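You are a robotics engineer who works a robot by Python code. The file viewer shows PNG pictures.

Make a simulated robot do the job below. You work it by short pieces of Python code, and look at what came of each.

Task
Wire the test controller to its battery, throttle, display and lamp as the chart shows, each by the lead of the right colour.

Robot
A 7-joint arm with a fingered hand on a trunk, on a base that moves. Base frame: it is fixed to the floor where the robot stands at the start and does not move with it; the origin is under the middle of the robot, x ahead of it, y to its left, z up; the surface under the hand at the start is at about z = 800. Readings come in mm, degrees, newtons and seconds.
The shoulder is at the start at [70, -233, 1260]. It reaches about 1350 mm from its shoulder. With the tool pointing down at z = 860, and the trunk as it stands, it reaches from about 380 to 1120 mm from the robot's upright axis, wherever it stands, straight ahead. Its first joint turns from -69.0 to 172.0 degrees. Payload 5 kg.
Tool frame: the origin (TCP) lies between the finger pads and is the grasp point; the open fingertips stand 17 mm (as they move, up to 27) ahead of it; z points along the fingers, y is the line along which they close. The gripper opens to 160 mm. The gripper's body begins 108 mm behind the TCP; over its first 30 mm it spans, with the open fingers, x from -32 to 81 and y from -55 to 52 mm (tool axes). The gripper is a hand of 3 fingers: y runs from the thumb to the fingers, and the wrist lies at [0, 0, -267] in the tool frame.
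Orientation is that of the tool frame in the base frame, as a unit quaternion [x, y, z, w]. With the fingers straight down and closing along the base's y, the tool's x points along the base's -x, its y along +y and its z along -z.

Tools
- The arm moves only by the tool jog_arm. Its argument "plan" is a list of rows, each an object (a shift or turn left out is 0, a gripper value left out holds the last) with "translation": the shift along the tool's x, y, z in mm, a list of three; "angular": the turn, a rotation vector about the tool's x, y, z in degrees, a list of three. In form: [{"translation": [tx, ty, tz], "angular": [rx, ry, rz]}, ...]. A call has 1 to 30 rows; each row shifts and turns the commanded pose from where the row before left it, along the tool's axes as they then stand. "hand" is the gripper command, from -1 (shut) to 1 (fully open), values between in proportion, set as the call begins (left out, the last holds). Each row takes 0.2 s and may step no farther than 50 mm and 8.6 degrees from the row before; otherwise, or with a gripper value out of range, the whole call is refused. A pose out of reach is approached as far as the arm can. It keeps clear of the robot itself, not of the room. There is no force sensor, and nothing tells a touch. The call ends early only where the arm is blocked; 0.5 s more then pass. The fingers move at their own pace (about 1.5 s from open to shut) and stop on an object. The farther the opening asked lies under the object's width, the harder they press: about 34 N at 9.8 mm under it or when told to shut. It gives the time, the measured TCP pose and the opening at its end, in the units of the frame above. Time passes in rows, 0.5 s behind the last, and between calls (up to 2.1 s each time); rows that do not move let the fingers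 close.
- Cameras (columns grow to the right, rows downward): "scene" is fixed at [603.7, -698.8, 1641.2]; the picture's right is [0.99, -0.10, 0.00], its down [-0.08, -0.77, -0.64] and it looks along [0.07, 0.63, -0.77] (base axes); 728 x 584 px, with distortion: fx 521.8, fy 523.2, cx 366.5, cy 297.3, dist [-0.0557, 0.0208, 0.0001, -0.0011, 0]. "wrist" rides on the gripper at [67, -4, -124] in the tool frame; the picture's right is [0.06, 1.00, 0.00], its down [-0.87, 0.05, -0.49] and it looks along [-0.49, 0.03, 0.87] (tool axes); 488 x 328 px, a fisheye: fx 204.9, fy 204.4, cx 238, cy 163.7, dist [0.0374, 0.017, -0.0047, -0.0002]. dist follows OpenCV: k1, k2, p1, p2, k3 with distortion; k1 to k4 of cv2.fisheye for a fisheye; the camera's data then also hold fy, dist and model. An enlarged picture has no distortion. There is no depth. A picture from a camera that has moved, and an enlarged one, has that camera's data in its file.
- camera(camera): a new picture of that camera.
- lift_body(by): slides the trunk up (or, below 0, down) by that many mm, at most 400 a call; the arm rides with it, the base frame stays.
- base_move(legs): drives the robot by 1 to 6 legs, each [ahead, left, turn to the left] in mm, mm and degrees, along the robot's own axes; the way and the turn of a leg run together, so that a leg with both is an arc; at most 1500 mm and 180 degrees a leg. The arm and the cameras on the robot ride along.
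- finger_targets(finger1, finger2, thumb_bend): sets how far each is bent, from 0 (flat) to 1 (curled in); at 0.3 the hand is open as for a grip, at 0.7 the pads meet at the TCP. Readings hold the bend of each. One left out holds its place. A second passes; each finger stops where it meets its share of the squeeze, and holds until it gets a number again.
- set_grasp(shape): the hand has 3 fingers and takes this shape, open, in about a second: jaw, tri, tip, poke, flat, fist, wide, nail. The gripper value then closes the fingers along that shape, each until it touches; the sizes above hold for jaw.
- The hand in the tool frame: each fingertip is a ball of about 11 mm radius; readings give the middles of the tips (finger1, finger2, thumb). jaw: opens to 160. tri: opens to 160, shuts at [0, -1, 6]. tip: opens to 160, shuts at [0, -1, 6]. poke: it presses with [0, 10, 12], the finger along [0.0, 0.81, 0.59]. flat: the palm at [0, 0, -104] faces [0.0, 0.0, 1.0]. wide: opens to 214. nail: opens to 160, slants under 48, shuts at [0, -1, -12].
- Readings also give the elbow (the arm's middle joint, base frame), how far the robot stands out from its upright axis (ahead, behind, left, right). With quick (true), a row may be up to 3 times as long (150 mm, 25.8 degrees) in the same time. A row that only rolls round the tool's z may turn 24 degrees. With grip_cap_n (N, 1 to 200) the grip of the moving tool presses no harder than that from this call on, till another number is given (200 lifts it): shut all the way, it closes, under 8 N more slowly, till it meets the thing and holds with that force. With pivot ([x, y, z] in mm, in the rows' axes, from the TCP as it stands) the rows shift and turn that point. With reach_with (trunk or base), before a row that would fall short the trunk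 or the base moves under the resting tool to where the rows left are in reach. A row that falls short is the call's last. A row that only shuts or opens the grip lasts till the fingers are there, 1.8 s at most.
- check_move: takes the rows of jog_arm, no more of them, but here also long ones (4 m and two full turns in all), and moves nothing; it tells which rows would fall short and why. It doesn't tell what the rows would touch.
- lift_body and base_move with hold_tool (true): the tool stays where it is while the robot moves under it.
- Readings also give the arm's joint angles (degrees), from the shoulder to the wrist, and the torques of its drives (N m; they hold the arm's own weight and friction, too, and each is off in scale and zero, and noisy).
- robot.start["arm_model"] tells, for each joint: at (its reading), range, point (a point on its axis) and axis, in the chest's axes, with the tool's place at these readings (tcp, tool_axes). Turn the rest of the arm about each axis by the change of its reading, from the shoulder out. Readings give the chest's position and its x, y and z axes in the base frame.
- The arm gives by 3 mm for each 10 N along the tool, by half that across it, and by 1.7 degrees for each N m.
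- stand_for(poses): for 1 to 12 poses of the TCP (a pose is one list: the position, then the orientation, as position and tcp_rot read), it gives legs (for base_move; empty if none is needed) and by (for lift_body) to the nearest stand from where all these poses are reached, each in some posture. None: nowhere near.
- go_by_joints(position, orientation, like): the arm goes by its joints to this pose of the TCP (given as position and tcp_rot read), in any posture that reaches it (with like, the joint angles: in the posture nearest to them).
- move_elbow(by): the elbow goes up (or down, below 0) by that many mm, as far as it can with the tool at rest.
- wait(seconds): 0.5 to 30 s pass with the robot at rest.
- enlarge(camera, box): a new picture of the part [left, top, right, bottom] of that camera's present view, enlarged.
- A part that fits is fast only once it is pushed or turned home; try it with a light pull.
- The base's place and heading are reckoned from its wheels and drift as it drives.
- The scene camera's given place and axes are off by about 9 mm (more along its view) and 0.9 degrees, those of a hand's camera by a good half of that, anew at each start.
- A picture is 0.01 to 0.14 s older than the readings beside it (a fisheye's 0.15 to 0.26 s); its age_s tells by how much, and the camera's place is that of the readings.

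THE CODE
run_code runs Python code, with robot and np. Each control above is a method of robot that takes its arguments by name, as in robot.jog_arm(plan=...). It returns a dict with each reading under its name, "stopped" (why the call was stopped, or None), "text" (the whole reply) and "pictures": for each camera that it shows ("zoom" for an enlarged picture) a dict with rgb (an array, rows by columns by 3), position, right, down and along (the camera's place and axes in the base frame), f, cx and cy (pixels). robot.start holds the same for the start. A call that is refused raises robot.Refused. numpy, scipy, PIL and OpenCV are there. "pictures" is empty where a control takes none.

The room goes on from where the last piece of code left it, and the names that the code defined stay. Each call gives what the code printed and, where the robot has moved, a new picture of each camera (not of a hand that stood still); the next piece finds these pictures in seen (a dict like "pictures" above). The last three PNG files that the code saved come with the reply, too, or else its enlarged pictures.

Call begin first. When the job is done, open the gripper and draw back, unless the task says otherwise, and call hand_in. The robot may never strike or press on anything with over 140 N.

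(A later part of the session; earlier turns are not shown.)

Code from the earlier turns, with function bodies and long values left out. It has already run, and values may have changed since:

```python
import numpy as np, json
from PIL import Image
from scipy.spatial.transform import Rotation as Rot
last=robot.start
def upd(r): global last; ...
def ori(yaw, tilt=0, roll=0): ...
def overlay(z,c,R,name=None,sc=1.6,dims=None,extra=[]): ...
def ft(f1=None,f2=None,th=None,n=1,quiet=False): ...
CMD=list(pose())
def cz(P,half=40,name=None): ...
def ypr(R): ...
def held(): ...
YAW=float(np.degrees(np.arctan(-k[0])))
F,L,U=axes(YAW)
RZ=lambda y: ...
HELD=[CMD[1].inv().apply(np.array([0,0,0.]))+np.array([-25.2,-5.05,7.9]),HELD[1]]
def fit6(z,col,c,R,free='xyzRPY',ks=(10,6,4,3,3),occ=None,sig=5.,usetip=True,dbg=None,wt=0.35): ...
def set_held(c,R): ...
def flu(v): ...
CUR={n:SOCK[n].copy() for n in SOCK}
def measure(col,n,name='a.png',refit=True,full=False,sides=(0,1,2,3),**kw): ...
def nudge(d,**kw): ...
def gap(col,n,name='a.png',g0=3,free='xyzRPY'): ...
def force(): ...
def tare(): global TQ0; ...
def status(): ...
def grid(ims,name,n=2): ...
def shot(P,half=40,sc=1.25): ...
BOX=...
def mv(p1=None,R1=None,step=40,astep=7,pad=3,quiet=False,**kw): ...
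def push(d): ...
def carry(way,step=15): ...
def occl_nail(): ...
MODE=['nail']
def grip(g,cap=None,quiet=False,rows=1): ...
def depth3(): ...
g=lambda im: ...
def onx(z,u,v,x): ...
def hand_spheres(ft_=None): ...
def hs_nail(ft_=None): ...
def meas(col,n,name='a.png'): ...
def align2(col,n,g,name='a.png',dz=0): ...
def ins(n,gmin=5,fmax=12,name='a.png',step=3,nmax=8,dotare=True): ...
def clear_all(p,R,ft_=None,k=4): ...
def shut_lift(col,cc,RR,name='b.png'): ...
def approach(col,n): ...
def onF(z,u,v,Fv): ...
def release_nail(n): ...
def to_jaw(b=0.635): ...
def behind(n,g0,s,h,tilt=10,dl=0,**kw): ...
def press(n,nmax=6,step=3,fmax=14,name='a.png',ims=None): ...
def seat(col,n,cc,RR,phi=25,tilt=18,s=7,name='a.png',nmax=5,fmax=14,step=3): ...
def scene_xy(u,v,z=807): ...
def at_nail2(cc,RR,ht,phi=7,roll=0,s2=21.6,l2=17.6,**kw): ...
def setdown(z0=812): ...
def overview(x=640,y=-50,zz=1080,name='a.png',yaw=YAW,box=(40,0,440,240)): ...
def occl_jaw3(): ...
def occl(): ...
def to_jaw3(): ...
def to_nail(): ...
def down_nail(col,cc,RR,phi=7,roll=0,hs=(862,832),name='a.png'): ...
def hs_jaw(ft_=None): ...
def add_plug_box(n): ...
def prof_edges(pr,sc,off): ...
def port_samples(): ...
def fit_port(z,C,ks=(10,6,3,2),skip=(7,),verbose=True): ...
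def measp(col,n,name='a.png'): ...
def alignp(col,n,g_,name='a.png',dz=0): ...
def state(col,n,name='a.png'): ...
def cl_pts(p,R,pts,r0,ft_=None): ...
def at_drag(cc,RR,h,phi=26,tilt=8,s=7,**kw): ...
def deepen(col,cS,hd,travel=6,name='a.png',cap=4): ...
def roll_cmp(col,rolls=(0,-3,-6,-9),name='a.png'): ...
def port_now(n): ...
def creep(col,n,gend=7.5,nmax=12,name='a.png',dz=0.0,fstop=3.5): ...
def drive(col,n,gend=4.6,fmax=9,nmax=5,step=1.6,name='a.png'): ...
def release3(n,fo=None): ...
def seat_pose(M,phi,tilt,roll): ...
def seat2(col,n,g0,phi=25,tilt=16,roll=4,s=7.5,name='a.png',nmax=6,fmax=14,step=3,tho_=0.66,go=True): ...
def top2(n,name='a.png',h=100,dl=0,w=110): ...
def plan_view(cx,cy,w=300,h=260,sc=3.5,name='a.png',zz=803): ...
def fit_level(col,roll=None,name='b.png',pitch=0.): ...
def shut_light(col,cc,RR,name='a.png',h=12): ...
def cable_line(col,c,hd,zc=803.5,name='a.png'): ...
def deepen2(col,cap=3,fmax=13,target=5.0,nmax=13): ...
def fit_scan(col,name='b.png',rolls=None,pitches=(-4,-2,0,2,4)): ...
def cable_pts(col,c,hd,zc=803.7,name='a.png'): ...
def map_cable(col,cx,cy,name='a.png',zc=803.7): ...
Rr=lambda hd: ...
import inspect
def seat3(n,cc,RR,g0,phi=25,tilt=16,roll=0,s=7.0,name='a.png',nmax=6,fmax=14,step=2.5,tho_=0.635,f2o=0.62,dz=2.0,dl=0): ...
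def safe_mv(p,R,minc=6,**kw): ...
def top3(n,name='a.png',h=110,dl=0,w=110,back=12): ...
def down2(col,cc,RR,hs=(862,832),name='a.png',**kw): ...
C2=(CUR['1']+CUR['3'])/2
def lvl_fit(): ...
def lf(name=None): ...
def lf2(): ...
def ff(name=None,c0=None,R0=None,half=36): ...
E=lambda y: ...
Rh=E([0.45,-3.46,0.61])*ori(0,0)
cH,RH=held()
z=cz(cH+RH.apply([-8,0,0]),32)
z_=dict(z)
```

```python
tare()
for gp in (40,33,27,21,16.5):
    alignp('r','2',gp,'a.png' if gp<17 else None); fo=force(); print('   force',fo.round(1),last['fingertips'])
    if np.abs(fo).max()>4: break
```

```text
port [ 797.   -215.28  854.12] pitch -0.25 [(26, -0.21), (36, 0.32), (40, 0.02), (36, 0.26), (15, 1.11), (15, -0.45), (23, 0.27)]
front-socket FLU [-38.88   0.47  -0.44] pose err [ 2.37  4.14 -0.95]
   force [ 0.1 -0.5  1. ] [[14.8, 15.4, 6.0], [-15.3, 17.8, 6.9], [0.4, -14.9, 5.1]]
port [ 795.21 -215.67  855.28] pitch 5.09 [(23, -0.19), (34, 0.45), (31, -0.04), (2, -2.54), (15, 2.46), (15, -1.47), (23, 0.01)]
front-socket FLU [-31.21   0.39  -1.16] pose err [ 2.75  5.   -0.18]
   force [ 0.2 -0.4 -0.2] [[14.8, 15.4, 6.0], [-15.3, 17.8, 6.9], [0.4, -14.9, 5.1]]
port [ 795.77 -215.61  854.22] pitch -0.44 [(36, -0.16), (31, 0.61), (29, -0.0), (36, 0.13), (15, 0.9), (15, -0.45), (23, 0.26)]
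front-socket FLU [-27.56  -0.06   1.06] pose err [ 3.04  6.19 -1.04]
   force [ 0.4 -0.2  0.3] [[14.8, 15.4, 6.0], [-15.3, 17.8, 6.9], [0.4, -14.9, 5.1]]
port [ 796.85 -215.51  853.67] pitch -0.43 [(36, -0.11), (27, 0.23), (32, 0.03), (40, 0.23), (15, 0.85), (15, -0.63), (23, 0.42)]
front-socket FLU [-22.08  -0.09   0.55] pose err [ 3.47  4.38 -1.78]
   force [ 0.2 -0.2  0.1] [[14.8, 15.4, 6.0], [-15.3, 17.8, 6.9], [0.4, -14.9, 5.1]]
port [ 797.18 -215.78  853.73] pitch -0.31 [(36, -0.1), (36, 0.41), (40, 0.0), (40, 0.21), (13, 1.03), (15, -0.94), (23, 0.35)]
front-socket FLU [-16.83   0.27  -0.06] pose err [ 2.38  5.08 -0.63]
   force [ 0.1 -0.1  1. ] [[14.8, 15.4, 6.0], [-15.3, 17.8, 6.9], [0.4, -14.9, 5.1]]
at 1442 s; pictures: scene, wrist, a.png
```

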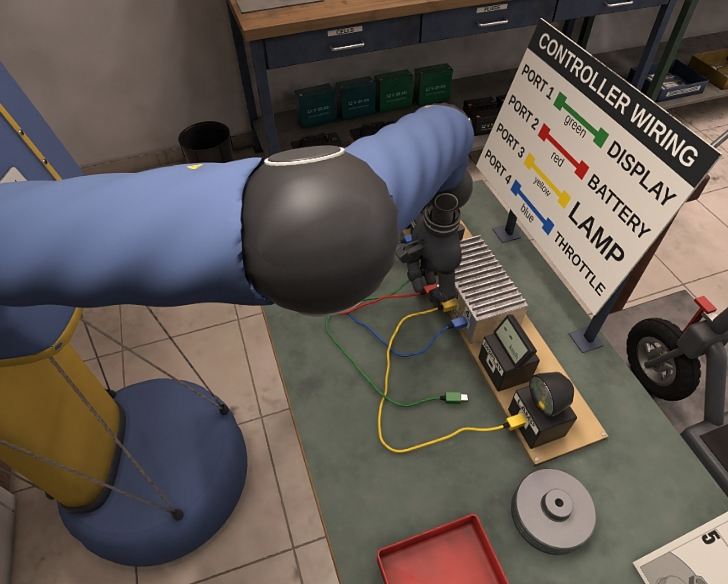

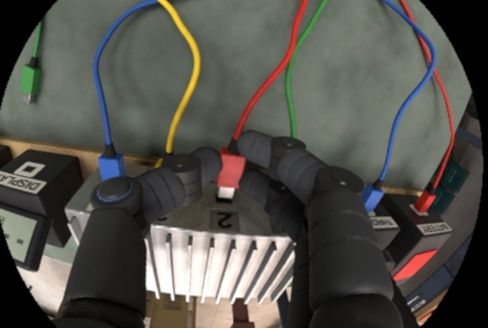

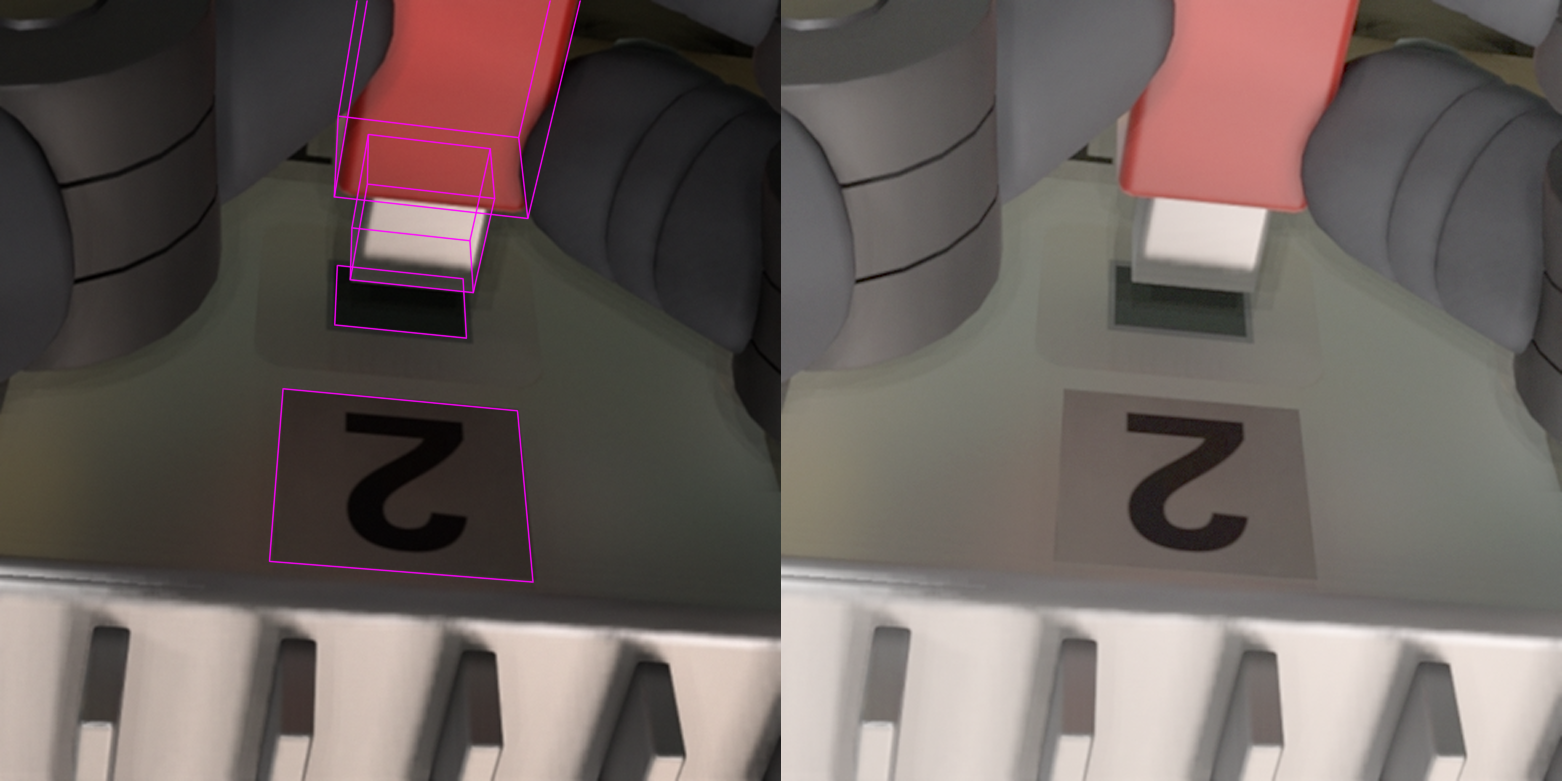

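```python
creep('r','2',fstop=4.5)
```

```text
gap 16.8 eL 0.28 eU -0.14 force [0. 0. 0.]
gap 14.6 eL -0.20 eU 0.70 force [-0.3 -0.2 -0.6]
gap 13.7 eL 0.04 eU -0.18 force [ 0.3 -0.1 -0.7]
gap 11.8 eL 1.16 eU -1.06 force [-0.4 -0.1  0.7]
gap 12.0 eL 0.55 eU 0.25 force [-0.1  0.1 -0.8]
gap 12.2 eL -0.30 eU 0.34 force [-0.1 -0.6  0.3]
gap 10.6 eL -0.72 eU 0.26 force [ 1.1 -0.7  2.3]
gap 9.4 eL -0.09 eU -0.01 force [2.3 0.4 1.2]
gap 8.4 eL -0.34 eU 0.32 force [ 4.  -0.4  1.6]
gap 5.9 eL -0.07 eU -0.39 force [ 3.9 -0.3  2.2]
at 1448 s; pictures: scene, wrist, a.png
```

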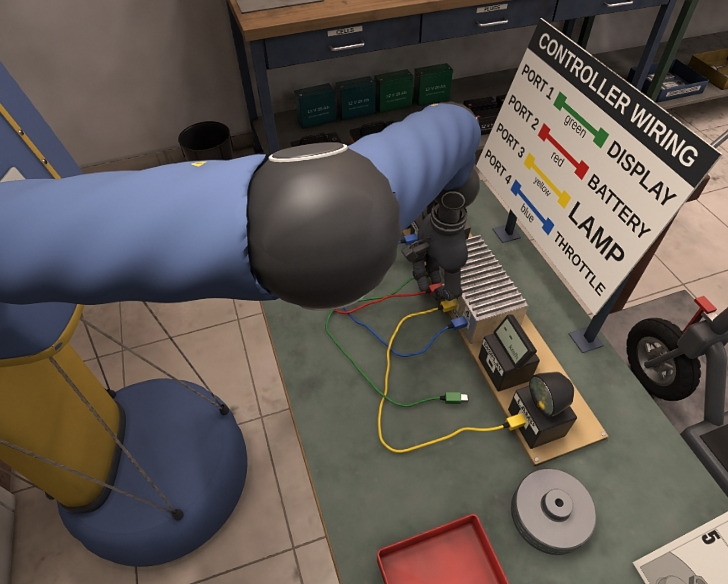

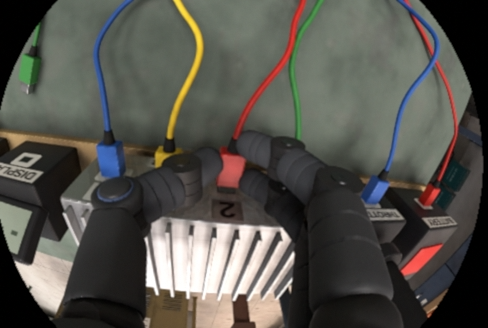

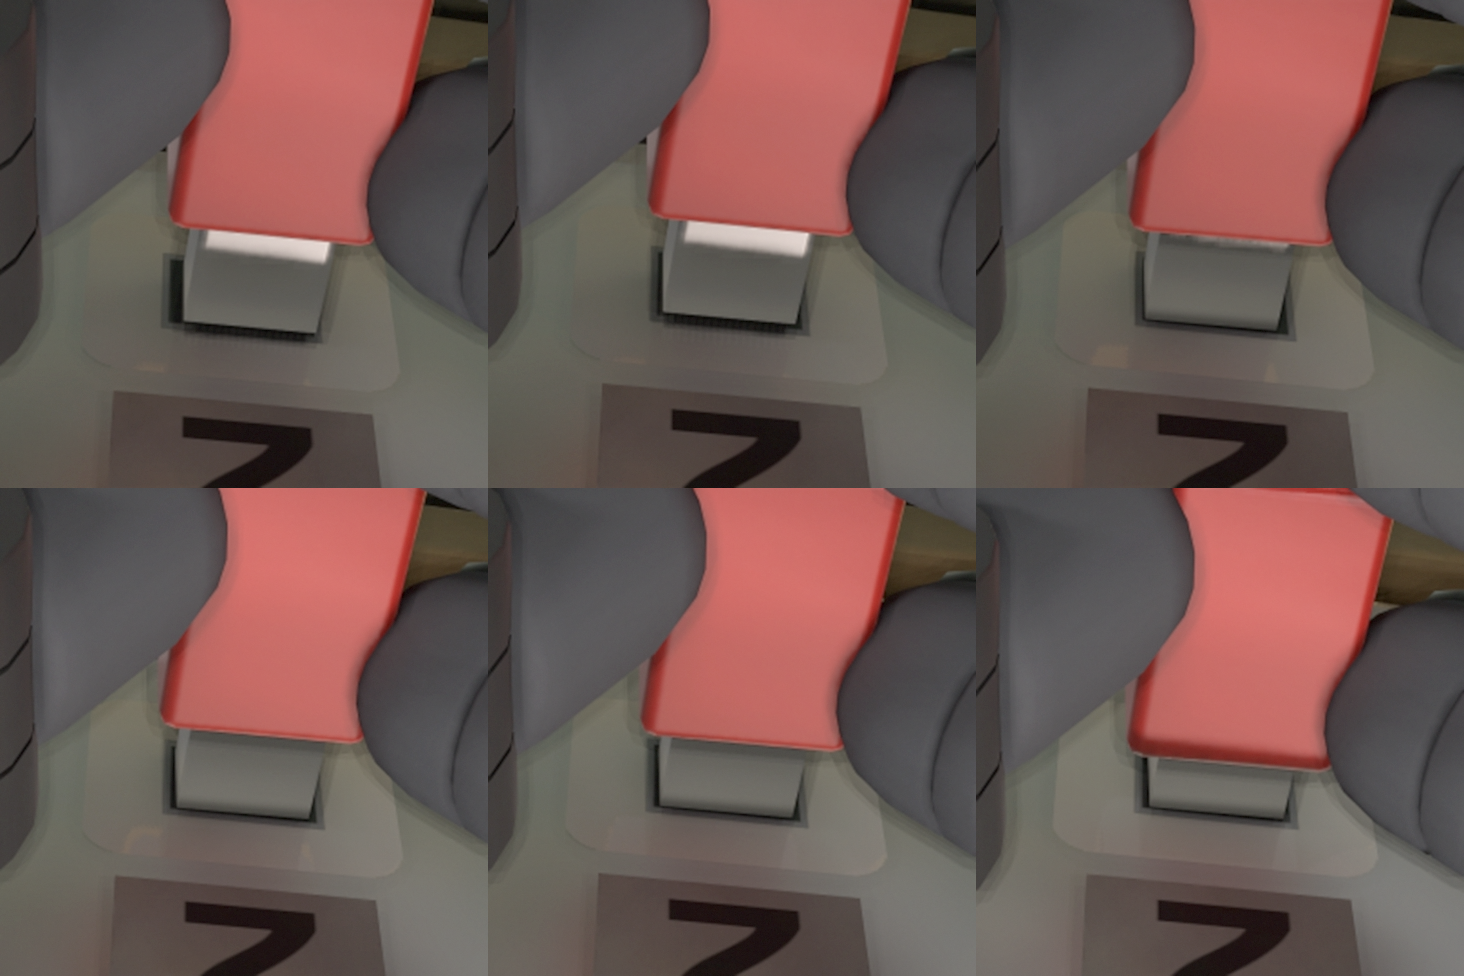

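```python
gp=drive('r','2',gend=4.4,fmax=7.5,nmax=3)
print(clear_all(*CMD))
```

```text
gap 4.7 eL 0.30 eU -1.67 slip [ 0.3  0.2 -1.7] [110, 0.63] force [6.7 0.2 1. ] [[-15.3, 17.8, 6.9], [0.3, -14.5, 4.3]]
gap 4.4 eL 0.33 eU -1.72 slip [ 0.2  0.2 -1.7] [111, 0.49] force [ 7.8 -0.1  1.5] [[-15.3, 17.8, 6.9], [0.3, -14.5, 4.3]]
[(-0.2, 1, 13), (0.1, 13, 0), (0.3, 15, 0), (0.6, 14, 0)]
at 1450 s; pictures: scene, wrist, a.png
```

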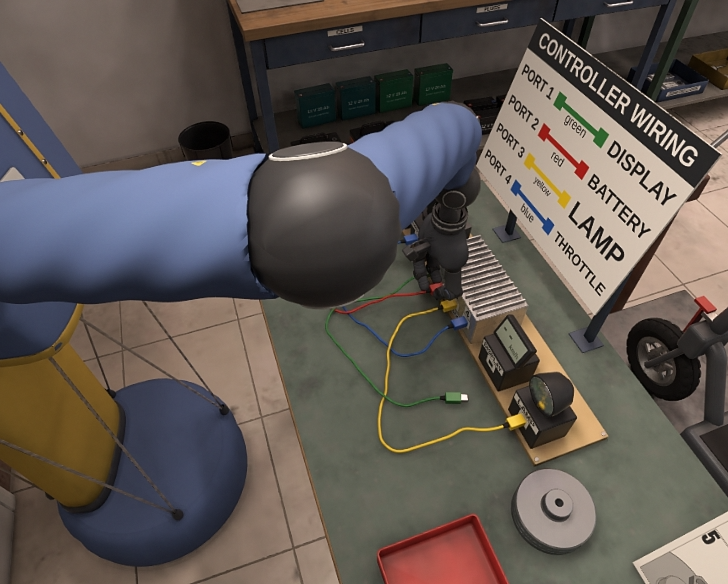

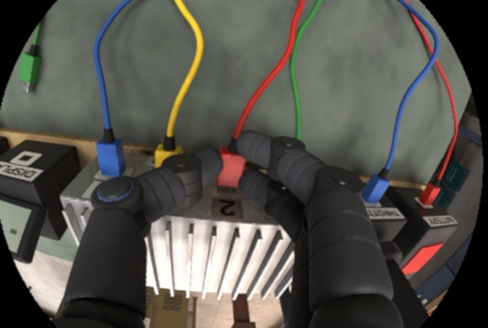

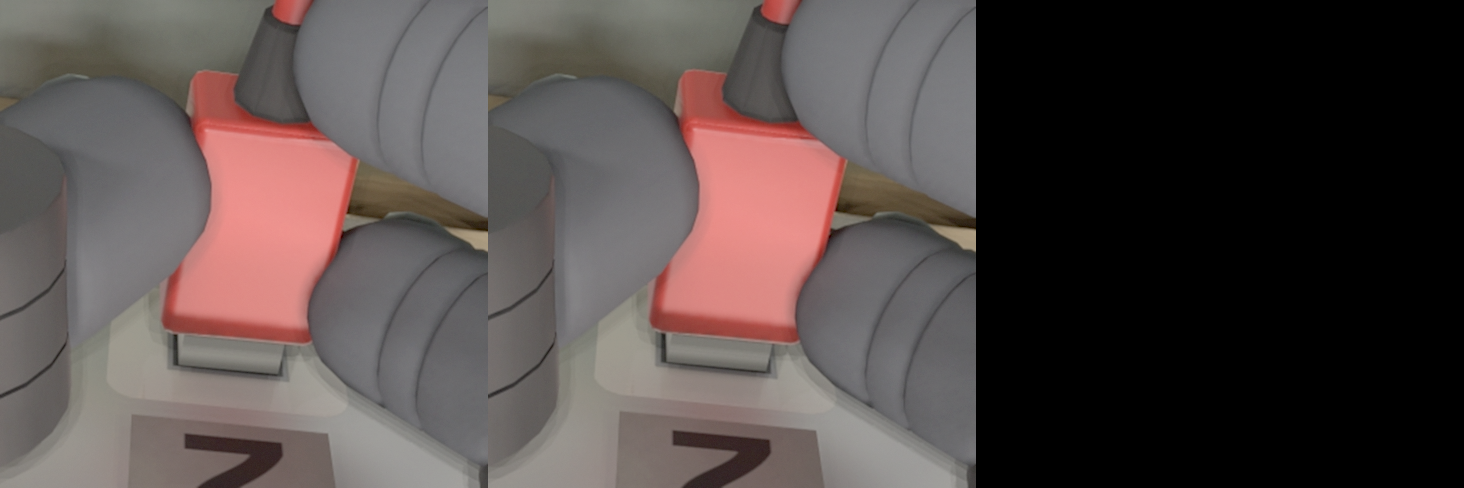

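```python
fo=force(); push([-min(3.0,0.33*fo[0]),0,0])
t=np.array(last['fingertips']); off=(t[1,1]+t[2,1])/2+0.5; print(off)
mv(CMD[0]+L*off,quiet=True,hand=-0.787); print(last['fingertips'],force().round(1))
ims=[shot(CUR['2']-F*12,sc=1.0)]
nudge([-0.5,0,4],step=3,quiet=True); print(force().round(1)); ims.append(shot(CUR['2']-F*12,sc=1.0))
nudge([-1.5,0,6],step=4,quiet=True); nudge([-8,0,22],step=10,quiet=True); nudge([-25,0,20],step=20,quiet=True)
ims.append(shot(CUR['2']-F*12,40,sc=1.0)); grid(ims,'a.png',3)
```

```text
err FLU [2.08 5.22 0.49] force FLU [3.1 0.1 2.3] tips [[-15.3, 17.8, 6.9], [0.3, -14.5, 4.3]]
2.1500000000000004
[[14.8, 18.4, 6.3], [-15.4, 18.4, 6.4], [0.3, -21.2, 4.6]] [-0.2 -0.2  0.1]
[-0.3 -0.5  0.5]
at 1456 s; pictures: scene, wrist, a.png
```

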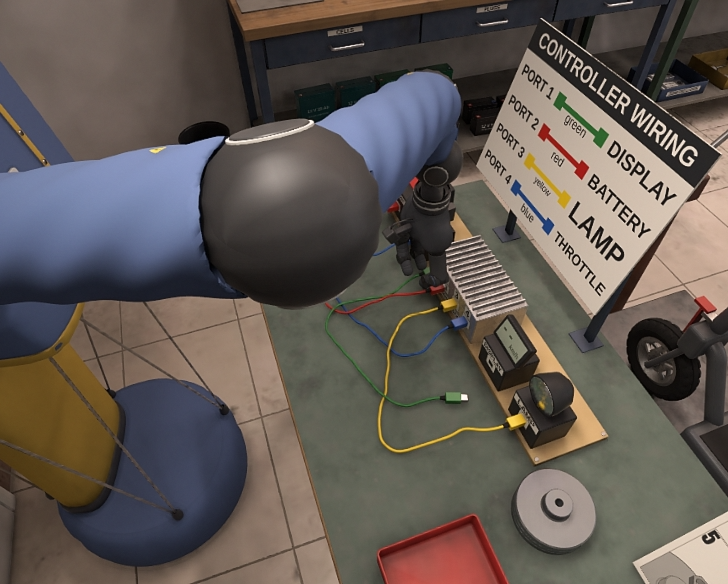

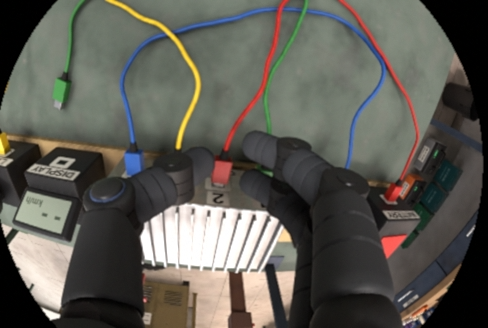

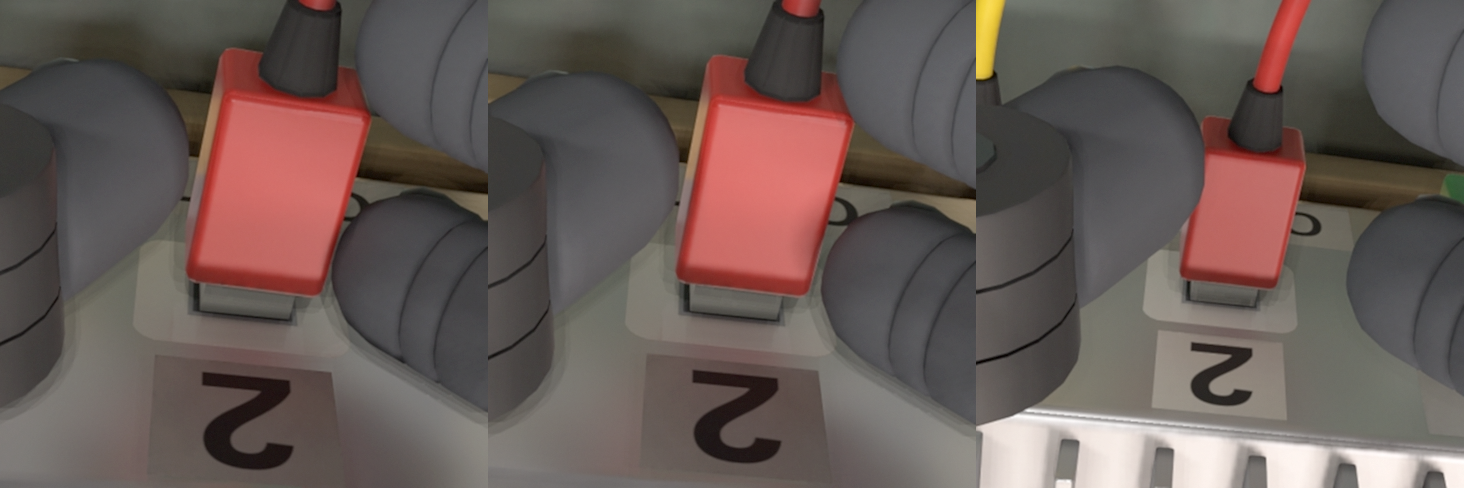

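```python
mv(CUR['2']-F*100+U*100,ori(YAW,0),quiet=True)
upd(robot.jog_arm(plan=[{}],grip_cap_n=200)); MODE[0]='jaw'; ft(0.0,0.655,0.66,n=3); print(last['fingertips'])
print(flu(CUR['2']))
Cs=CUR['2'].copy(); Cs+=F*(798.3-Cs@F)
# neighbours re-boxed in this posture's frame
B0=list(BOX); c=flu(Cs)
for k,dl in ((13,-46.4),(15,46.4)): BOX[k]=((c[0]-29,c[1]+dl-9,c[2]-7),(c[0],c[1]+dl+9,c[2]+6.5))
op=last['fingertips']; cl=[op[0],[-15,13,3],[0,-18,5]]
for phi in (25,):
  for roll in (0,2,4,6):
    for dz in (2,3):
        o=[]
        for gp,t in ((4.4,op),(4.4,cl),(0,cl),(0,op)):
            p,R=seat_pose(Cs-F*(gp+28-7)+U*dz,phi,16,roll); o.append([x for x in clear_all(p,R,t,k=8) if x[2] in (13,15)][:2])
        print(phi,roll,dz,o)
```

```text
(0.0, 0.655, 0.66) [0.0, 0.65, 0.66] [[15.5, 125.2, -15.9], [-15.3, 19.2, 6.2], [0.1, -19.9, 4.5]] 133.9
[[15.5, 125.2, -15.9], [-15.3, 19.2, 6.2], [0.1, -19.9, 4.5]]
[ 799.68 -215.88  853.36]
25 0 2 [[(-0.9, 11, 15), (1.3, 1, 13)], [(2.3, 1, 13), (4.6, 11, 15)], [(2.3, 1, 13), (4.4, 11, 15)], [(-1.7, 11, 15), (1.3, 1, 13)]]
25 0 3 [[(-0.5, 11, 15), (2.0, 1, 13)], [(3.0, 1, 13), (5.0, 11, 15)], [(3.0, 1, 13), (4.9, 11, 15)], [(-1.2, 11, 15), (2.0, 1, 13)]]
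25 2 2 [[(-1.6, 11, 15), (2.3, 1, 13)], [(3.3, 1, 13), (3.9, 11, 15)], [(3.3, 1, 13), (3.4, 12, 15)], [(-2.4, 11, 15), (2.2, 12, 15)]]
25 2 3 [[(-1.2, 11, 15), (3.0, 1, 13)], [(3.9, 1, 13), (4.3, 11, 15)], [(3.9, 1, 13), (4.2, 11, 15)], [(-1.9, 11, 15), (3.0, 1, 13)]]
25 4 2 [[(-2.2, 11, 15), (3.3, 1, 13)], [(3.2, 11, 15), (3.9, 12, 15)], [(2.2, 12, 15), (3.1, 11, 15)], [(-3.0, 11, 15), (1.0, 12, 15)]]
25 4 3 [[(-1.9, 11, 15), (4.0, 0, 13)], [(3.6, 11, 15), (4.7, 12, 15)], [(3.1, 12, 15), (3.5, 11, 15)], [(-2.7, 11, 15), (1.9, 12, 15)]]
25 6 2 [[(-2.7, 11, 15), (2.4, 12, 15)], [(2.6, 11, 15), (2.8, 12, 15)], [(0.9, 12, 15), (2.5, 11, 15)], [(-3.6, 11, 15), (-0.2, 12, 15)]]
25 6 3 [[(-2.4, 11, 15), (3.2, 12, 15)], [(3.0, 11, 15), (3.6, 12, 15)], [(1.8, 12, 15), (2.9, 11, 15)], [(-3.3, 11, 15), (0.7, 12, 15)]]
at 1461 s; pictures: scene, wrist
```

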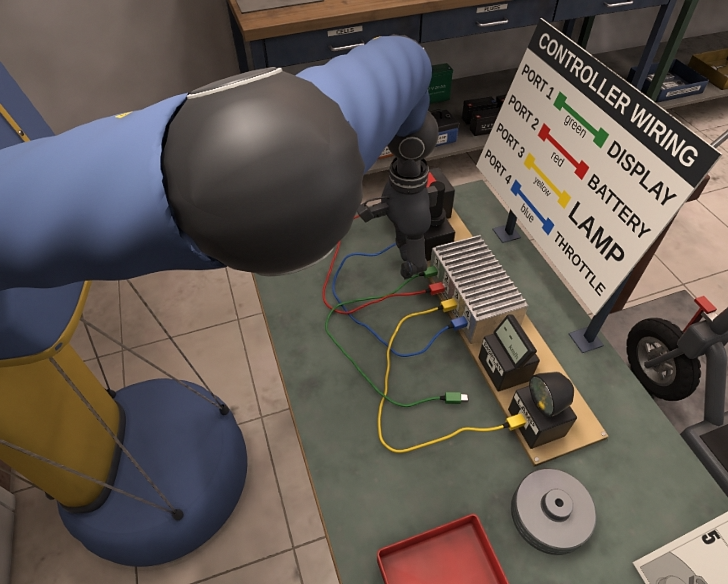

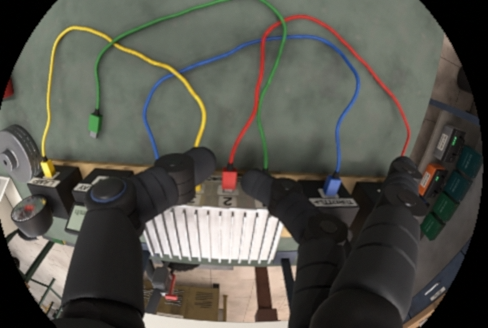

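```python
ft(None,0.66,0.66,quiet=True); print(last['fingertips'])
CUR['2']=Cs; n='2'; g0=4.5; s=7.0
p,R=seat_pose(CUR[n]-F*(g0+28-s+25)+U*55,25,16,0); safe_mv(p,R,step=12,astep=4)
p,R=seat_pose(CUR[n]-F*(g0+28-s+4)+U*26,25,16,0); mv(p,R,step=10,quiet=True)
p,R=seat_pose(CUR[n]-F*(g0+28-s+1)+U*19,25,16,0); mv(p,R,step=6,quiet=True)
cc,RR,z=gap('r',n,'a.png',g0=g0)
```

```text
[[15.5, 125.2, -15.9], [-14.9, 17.6, 6.2], [0.1, -19.9, 4.5]]
plug [-6.5   1.09 -2.27] [-1.12  0.38 -1.77] [220, 0.2]
at 1467 s; pictures: scene, wrist, a.png
```

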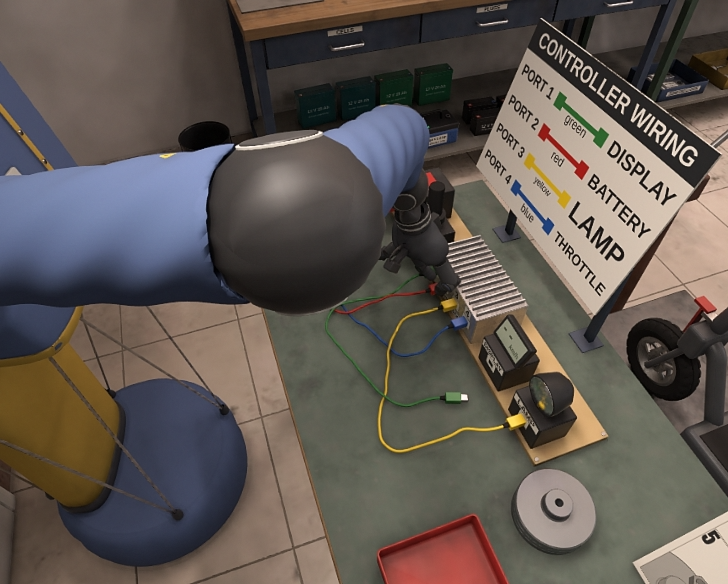

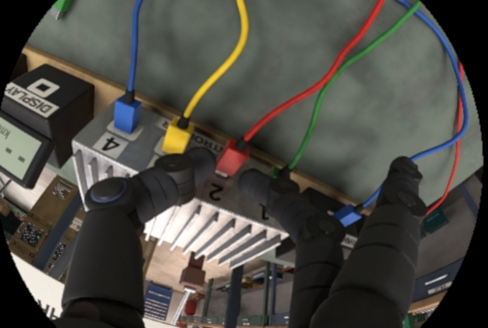

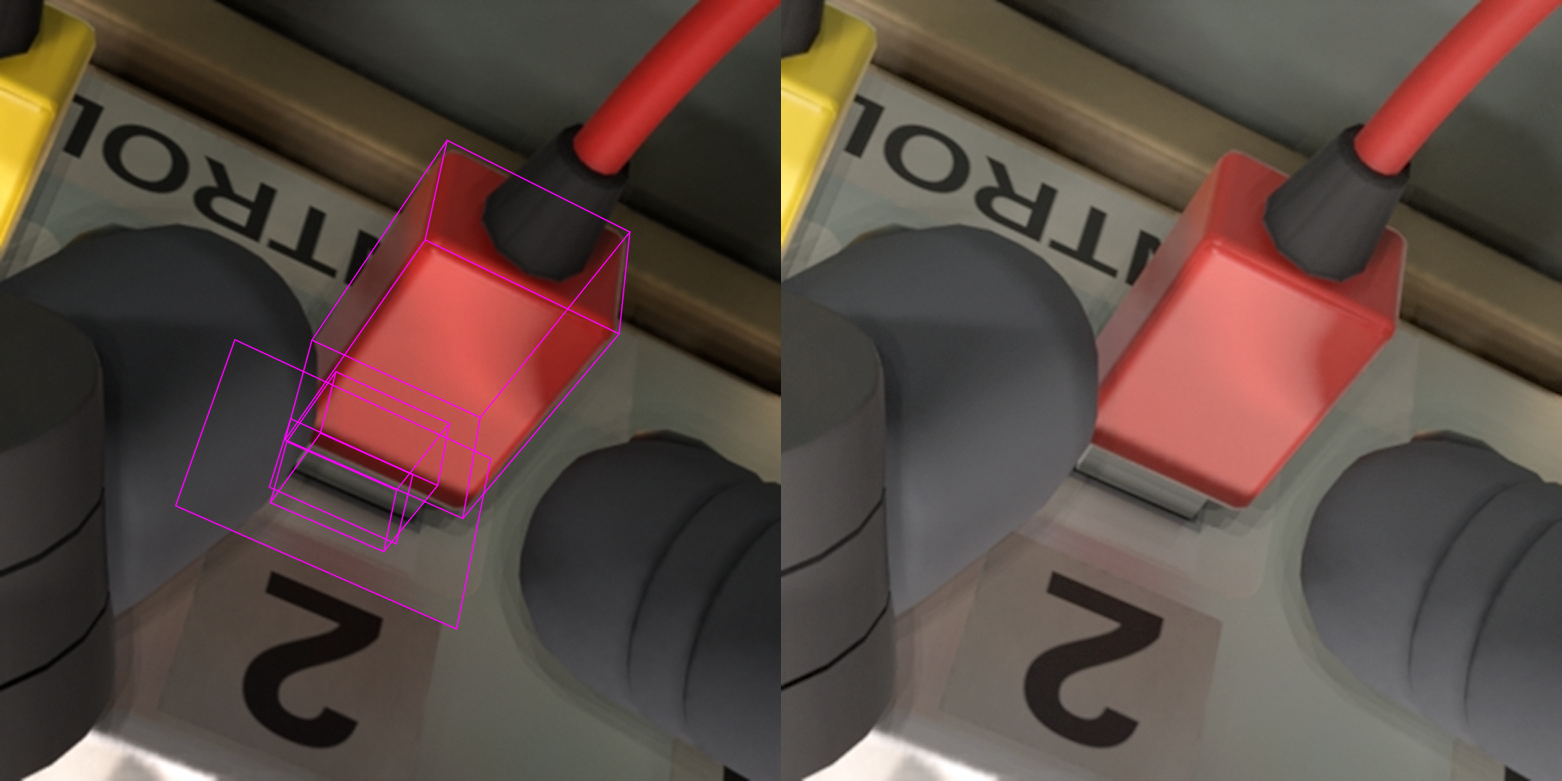

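```python
M=cc+RR.apply([s-28,0,0]); tare(); ok=True
for dz in (12,8,5,2.5):
    p,R=seat_pose(M+U*dz,25,16,0); mv(p,R,step=4,quiet=True); fo=force(); print(dz,fo.round(1))
    if np.abs(fo).max()>4.5: ok=False; break
ims=[shot(CUR[n]-F*12,sc=1.0)]
if ok:
    ft(None,0.78,0.675,quiet=True); upd(robot.wait(seconds=0.7)); status()
    ims.append(shot(CUR[n]-F*10,sc=1.0)); d=[3,0,0]; tot=0
    for i in range(6):
        push(d); tot+=d[0]; fo=force(); ims.append(shot(CUR[n]-F*10,sc=1.0))
        if (fo[0]>14 and tot>g0+5) or fo[0]>18 or last['stopped'] or tot>g0+9.5 or last['fingertips'][1][1]<6: break
        d=[3 if tot<g0+3 else 2,0 if abs(fo[1])<2 else -0.25*fo[1],0 if abs(fo[2])<3 else -0.15*fo[2]]
    print('travel',tot)
    push([-min(6,0.42*fo[0]),0,0]); ft(None,0.66,0.66,n=2,quiet=True); status()
    nudge([-1.5,0,8],step=4,quiet=True); nudge([-5,0,10],step=6,quiet=True); ims.append(shot(CUR[n]-F*10,sc=1.0))
grid(ims[-8:],'a.png',4) if len(ims)>6 else grid(ims,'a.png',3)
im=Image.open('a.png'); 
if im.size[0]>1600: im.resize((1600,int(im.size[1]*1600/im.size[0]))).save('a.png')
```

```text
12 [-0.1 -0.4  0.8]
8 [-0.1 -0.2  0.2]
5 [ 0.3 -0.  -1. ]
2.5 [0.4 0.4 0. ]
   err FLU [ 2.39  4.13 -0.09] force FLU [-0.9 -0.8  0.8] tips [[-15.2, 13.9, 4.9], [0.0, -16.7, 4.7]]
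   err FLU [0.77 4.32 0.01] force FLU [ 5.6 -0.7 -0.3] tips [[-14.9, 15.3, 4.7], [0.1, -17.0, 3.6]]
   err FLU [-0.14  4.45 -0.69] force FLU [10.7 -0.1 -1.4] tips [[-14.9, 15.3, 4.7], [-0.3, -15.7, 4.2]]
   err FLU [-2.67  5.16  0.11] force FLU [14.8  0.8 -0.6] tips [[-14.9, 15.3, 4.7], [-0.3, -15.7, 4.2]]
   err FLU [-2.72  4.7   0.11] force FLU [17.3  0.7 -1.5] tips [[-14.8, 16.4, 5.8], [-0.2, -14.3, 3.9]]
travel 11
   err FLU [ 2.24  4.23 -1.69] force FLU [ 3.2 -0.   2.6] tips [[-14.9, 15.3, 5.5], [-0.1, -16.1, 4.2]]
   err FLU [3.82 5.7  1.11] force FLU [-0.2 -0.1 -0.2] tips [[-14.6, 16.6, 8.1], [0.1, -20.6, 4.3]]
at 1482 s; pictures: scene, wrist, a.png
```

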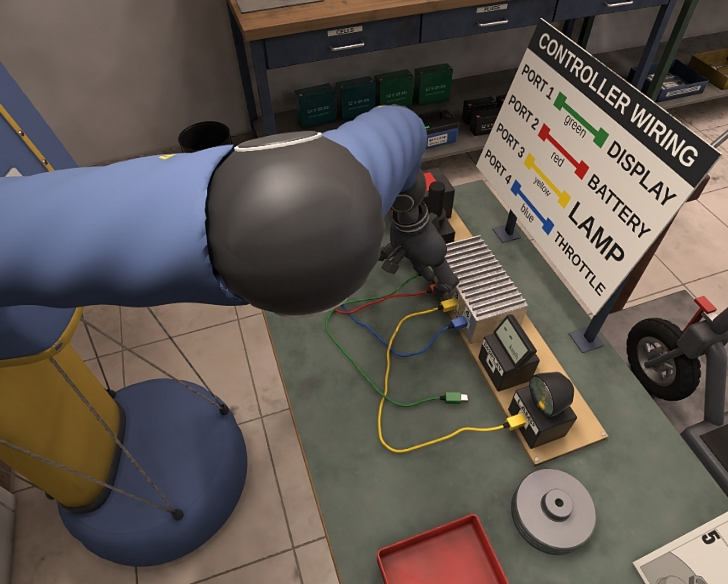

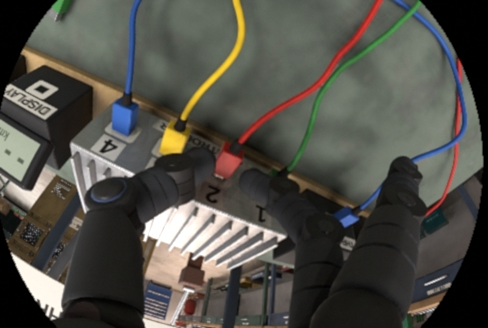

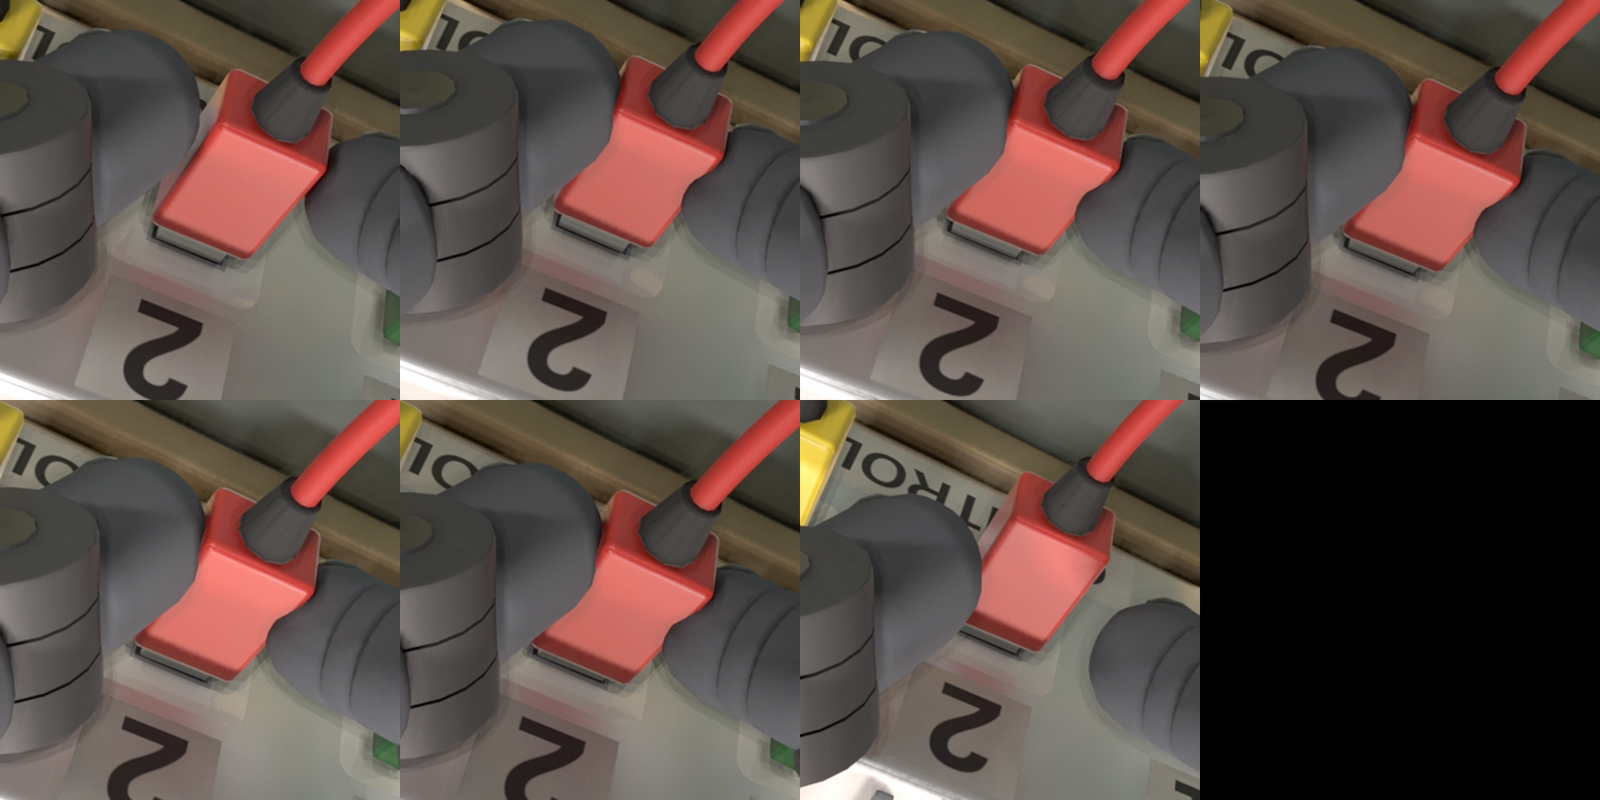

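```python
g0=3.8; s=6.5
p,R=seat_pose(cc+RR.apply([s-28,0,0])+U*19,25,16,0); mv(p,R,step=6,quiet=True)
cc_old=cc.copy()
z=cz(CUR[n]-F*15,40); cc,RR,q=fit6(z,'r',cc,RR,free='xyzRPY',occ=occl(),usetip=False,ks=(20,12,6,4,3),sig=1.0); print(flu(cc-cc_old),ypr(RZ(YAW).inv()*RR),q)
z_=dict(z); z_['rgb']=g(z['rgb']); Image.fromarray(overlay(z_,cc,RR)).save('b.png')
assert np.linalg.norm(cc-cc_old)<3.5
M=cc+RR.apply([s-28,0,0]); tare(); ok=True
for dz in (10,5,2.0):
    p,R=seat_pose(M+U*dz,25,16,0); mv(p,R,step=4,quiet=True); fo=force(); print(dz,fo.round(1))
    if np.abs(fo).max()>4.5: ok=False; break
ims=[]
if ok:
    ft(None,0.78,0.68,quiet=True); upd(robot.wait(seconds=0.7)); status()
    ims.append(shot(CUR[n]-F*10,sc=1.0)); d=[4,0,0]; tot=0; fp=0
    for i in range(8):
        push(d); tot+=d[0]; fo=force(); ims.append(shot(CUR[n]-F*10,sc=1.0))
        if fo[0]>25 or last['stopped'] or tot>19 or last['fingertips'][1][1]<6 or (fo[0]<fp-1): break
        fp=fo[0]
        d=[3 if tot<9 else 1.8,0 if abs(fo[1])<2 else -0.25*fo[1],0 if abs(fo[2])<3 else -0.15*fo[2]]
    print('travel',tot)
grid(ims[-6:],'a.png',3)
```

```text
[ 7.74  4.68 -4.14] [  4.4  -14.08   2.86] [216, 1.47]
Traceback (most recent call last):
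  File "code228", line 6, in <module>
    assert np.linalg.norm(cc-cc_old)<3.5
           ^^^^^^^^^^^^^^^^^^^^^^^^^^^^^
AssertionError
at 1483 s; pictures: scene, wrist, b.png
```

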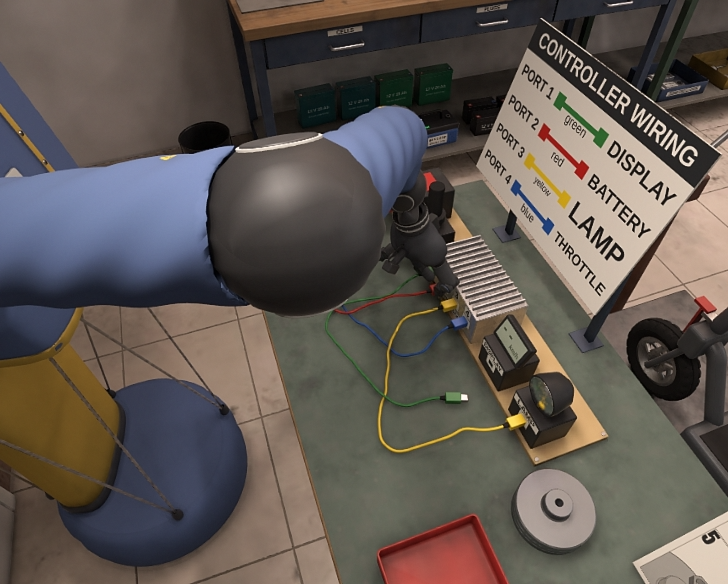

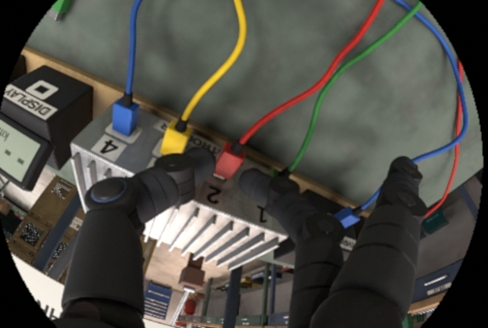

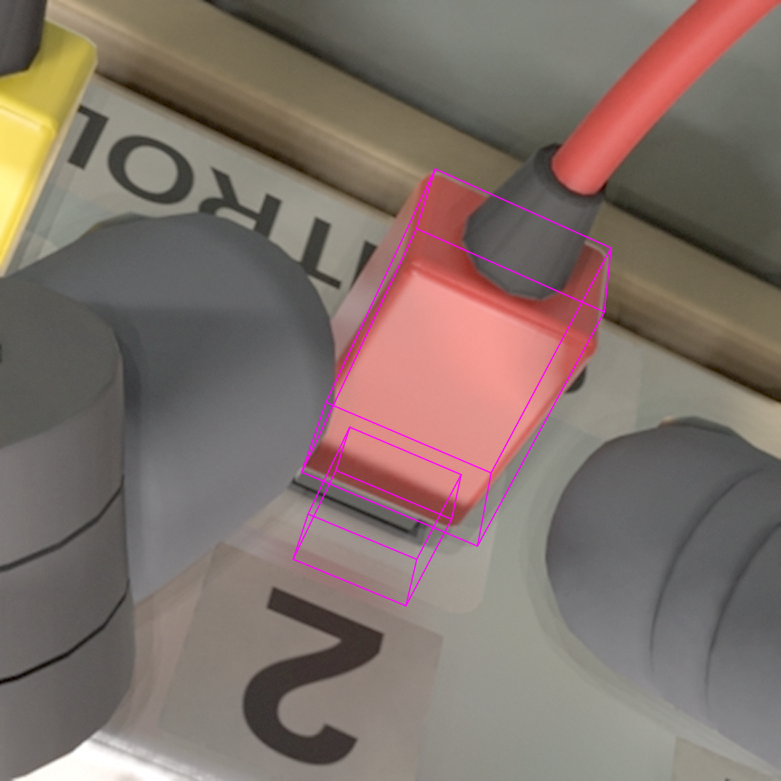

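```python
R0=RZ(YAW)*E([-1.12,0.38,-1.77])
cc,RR,q=fit6(z,'r',cc_old+F*1.3,R0,free='xy',occ=occl(),usetip=False,ks=(12,6,4,3)); print(flu(cc-cc_old),q)
Image.fromarray(overlay(z_,cc,RR)).save('b.png')
assert np.linalg.norm(cc-cc_old)<3.5
M=cc+RR.apply([s-28,0,0]); tare(); ok=True
for dz in (10,5,2.0):
    p,R=seat_pose(M+U*dz,25,16,0); mv(p,R,step=4,quiet=True); fo=force(); print(dz,fo.round(1))
    if np.abs(fo).max()>4.5: ok=False; break
ims=[]
if ok:
    ft(None,0.78,0.68,quiet=True); upd(robot.wait(seconds=0.7)); status()
    ims.append(shot(CUR[n]-F*10,sc=1.0)); d=[4,0,0]; tot=0; fp=0
    for i in range(8):
        push(d); tot+=d[0]; fo=force(); ims.append(shot(CUR[n]-F*10,sc=1.0))
        if fo[0]>25 or last['stopped'] or tot>19 or last['fingertips'][1][1]<6 or (fo[0]<fp-1): break
        fp=fo[0]
        d=[3 if tot<9 else 1.8,0 if abs(fo[1])<2 else -0.25*fo[1],0 if abs(fo[2])<3 else -0.15*fo[2]]
    print('travel',tot)
grid(ims[-6:],'a.png',3)
```

```text
[ 1.63 -0.03  0.  ] [200, 0.93]
10 [ 0.9 -0.3 -0. ]
5 [ 0.6 -0.5 -0.3]
2.0 [0.3 0.1 1.9]
   err FLU [ 4.49  5.65 -0.3 ] force FLU [-2.5 -0.2  2.9] tips [[-15.0, 14.6, 5.0], [-0.5, -16.0, 4.6]]
   err FLU [ 0.62  6.65 -0.5 ] force FLU [ 6.5 -1.8  0.8] tips [[-14.5, 12.2, 4.2], [0.0, -20.5, 5.7]]
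   err FLU [ 0.04  5.16 -0.1 ] force FLU [ 8.6 -0.7  1.3] tips [[-15.5, 13.7, 4.1], [0.5, -16.9, 4.3]]
   err FLU [-1.43  3.77 -0.3 ] force FLU [14.4  1.4  0.2] tips [[-14.7, 14.8, 3.6], [0.1, -16.3, 3.4]]
   err FLU [ 1.47  5.44 -0.2 ] force FLU [ 6.2 -2.   1.6] tips [[-14.9, 12.9, 4.0], [0.5, -20.1, 6.6]]
travel 11.8
at 1492 s; pictures: scene, wrist, b.png, a.png
```

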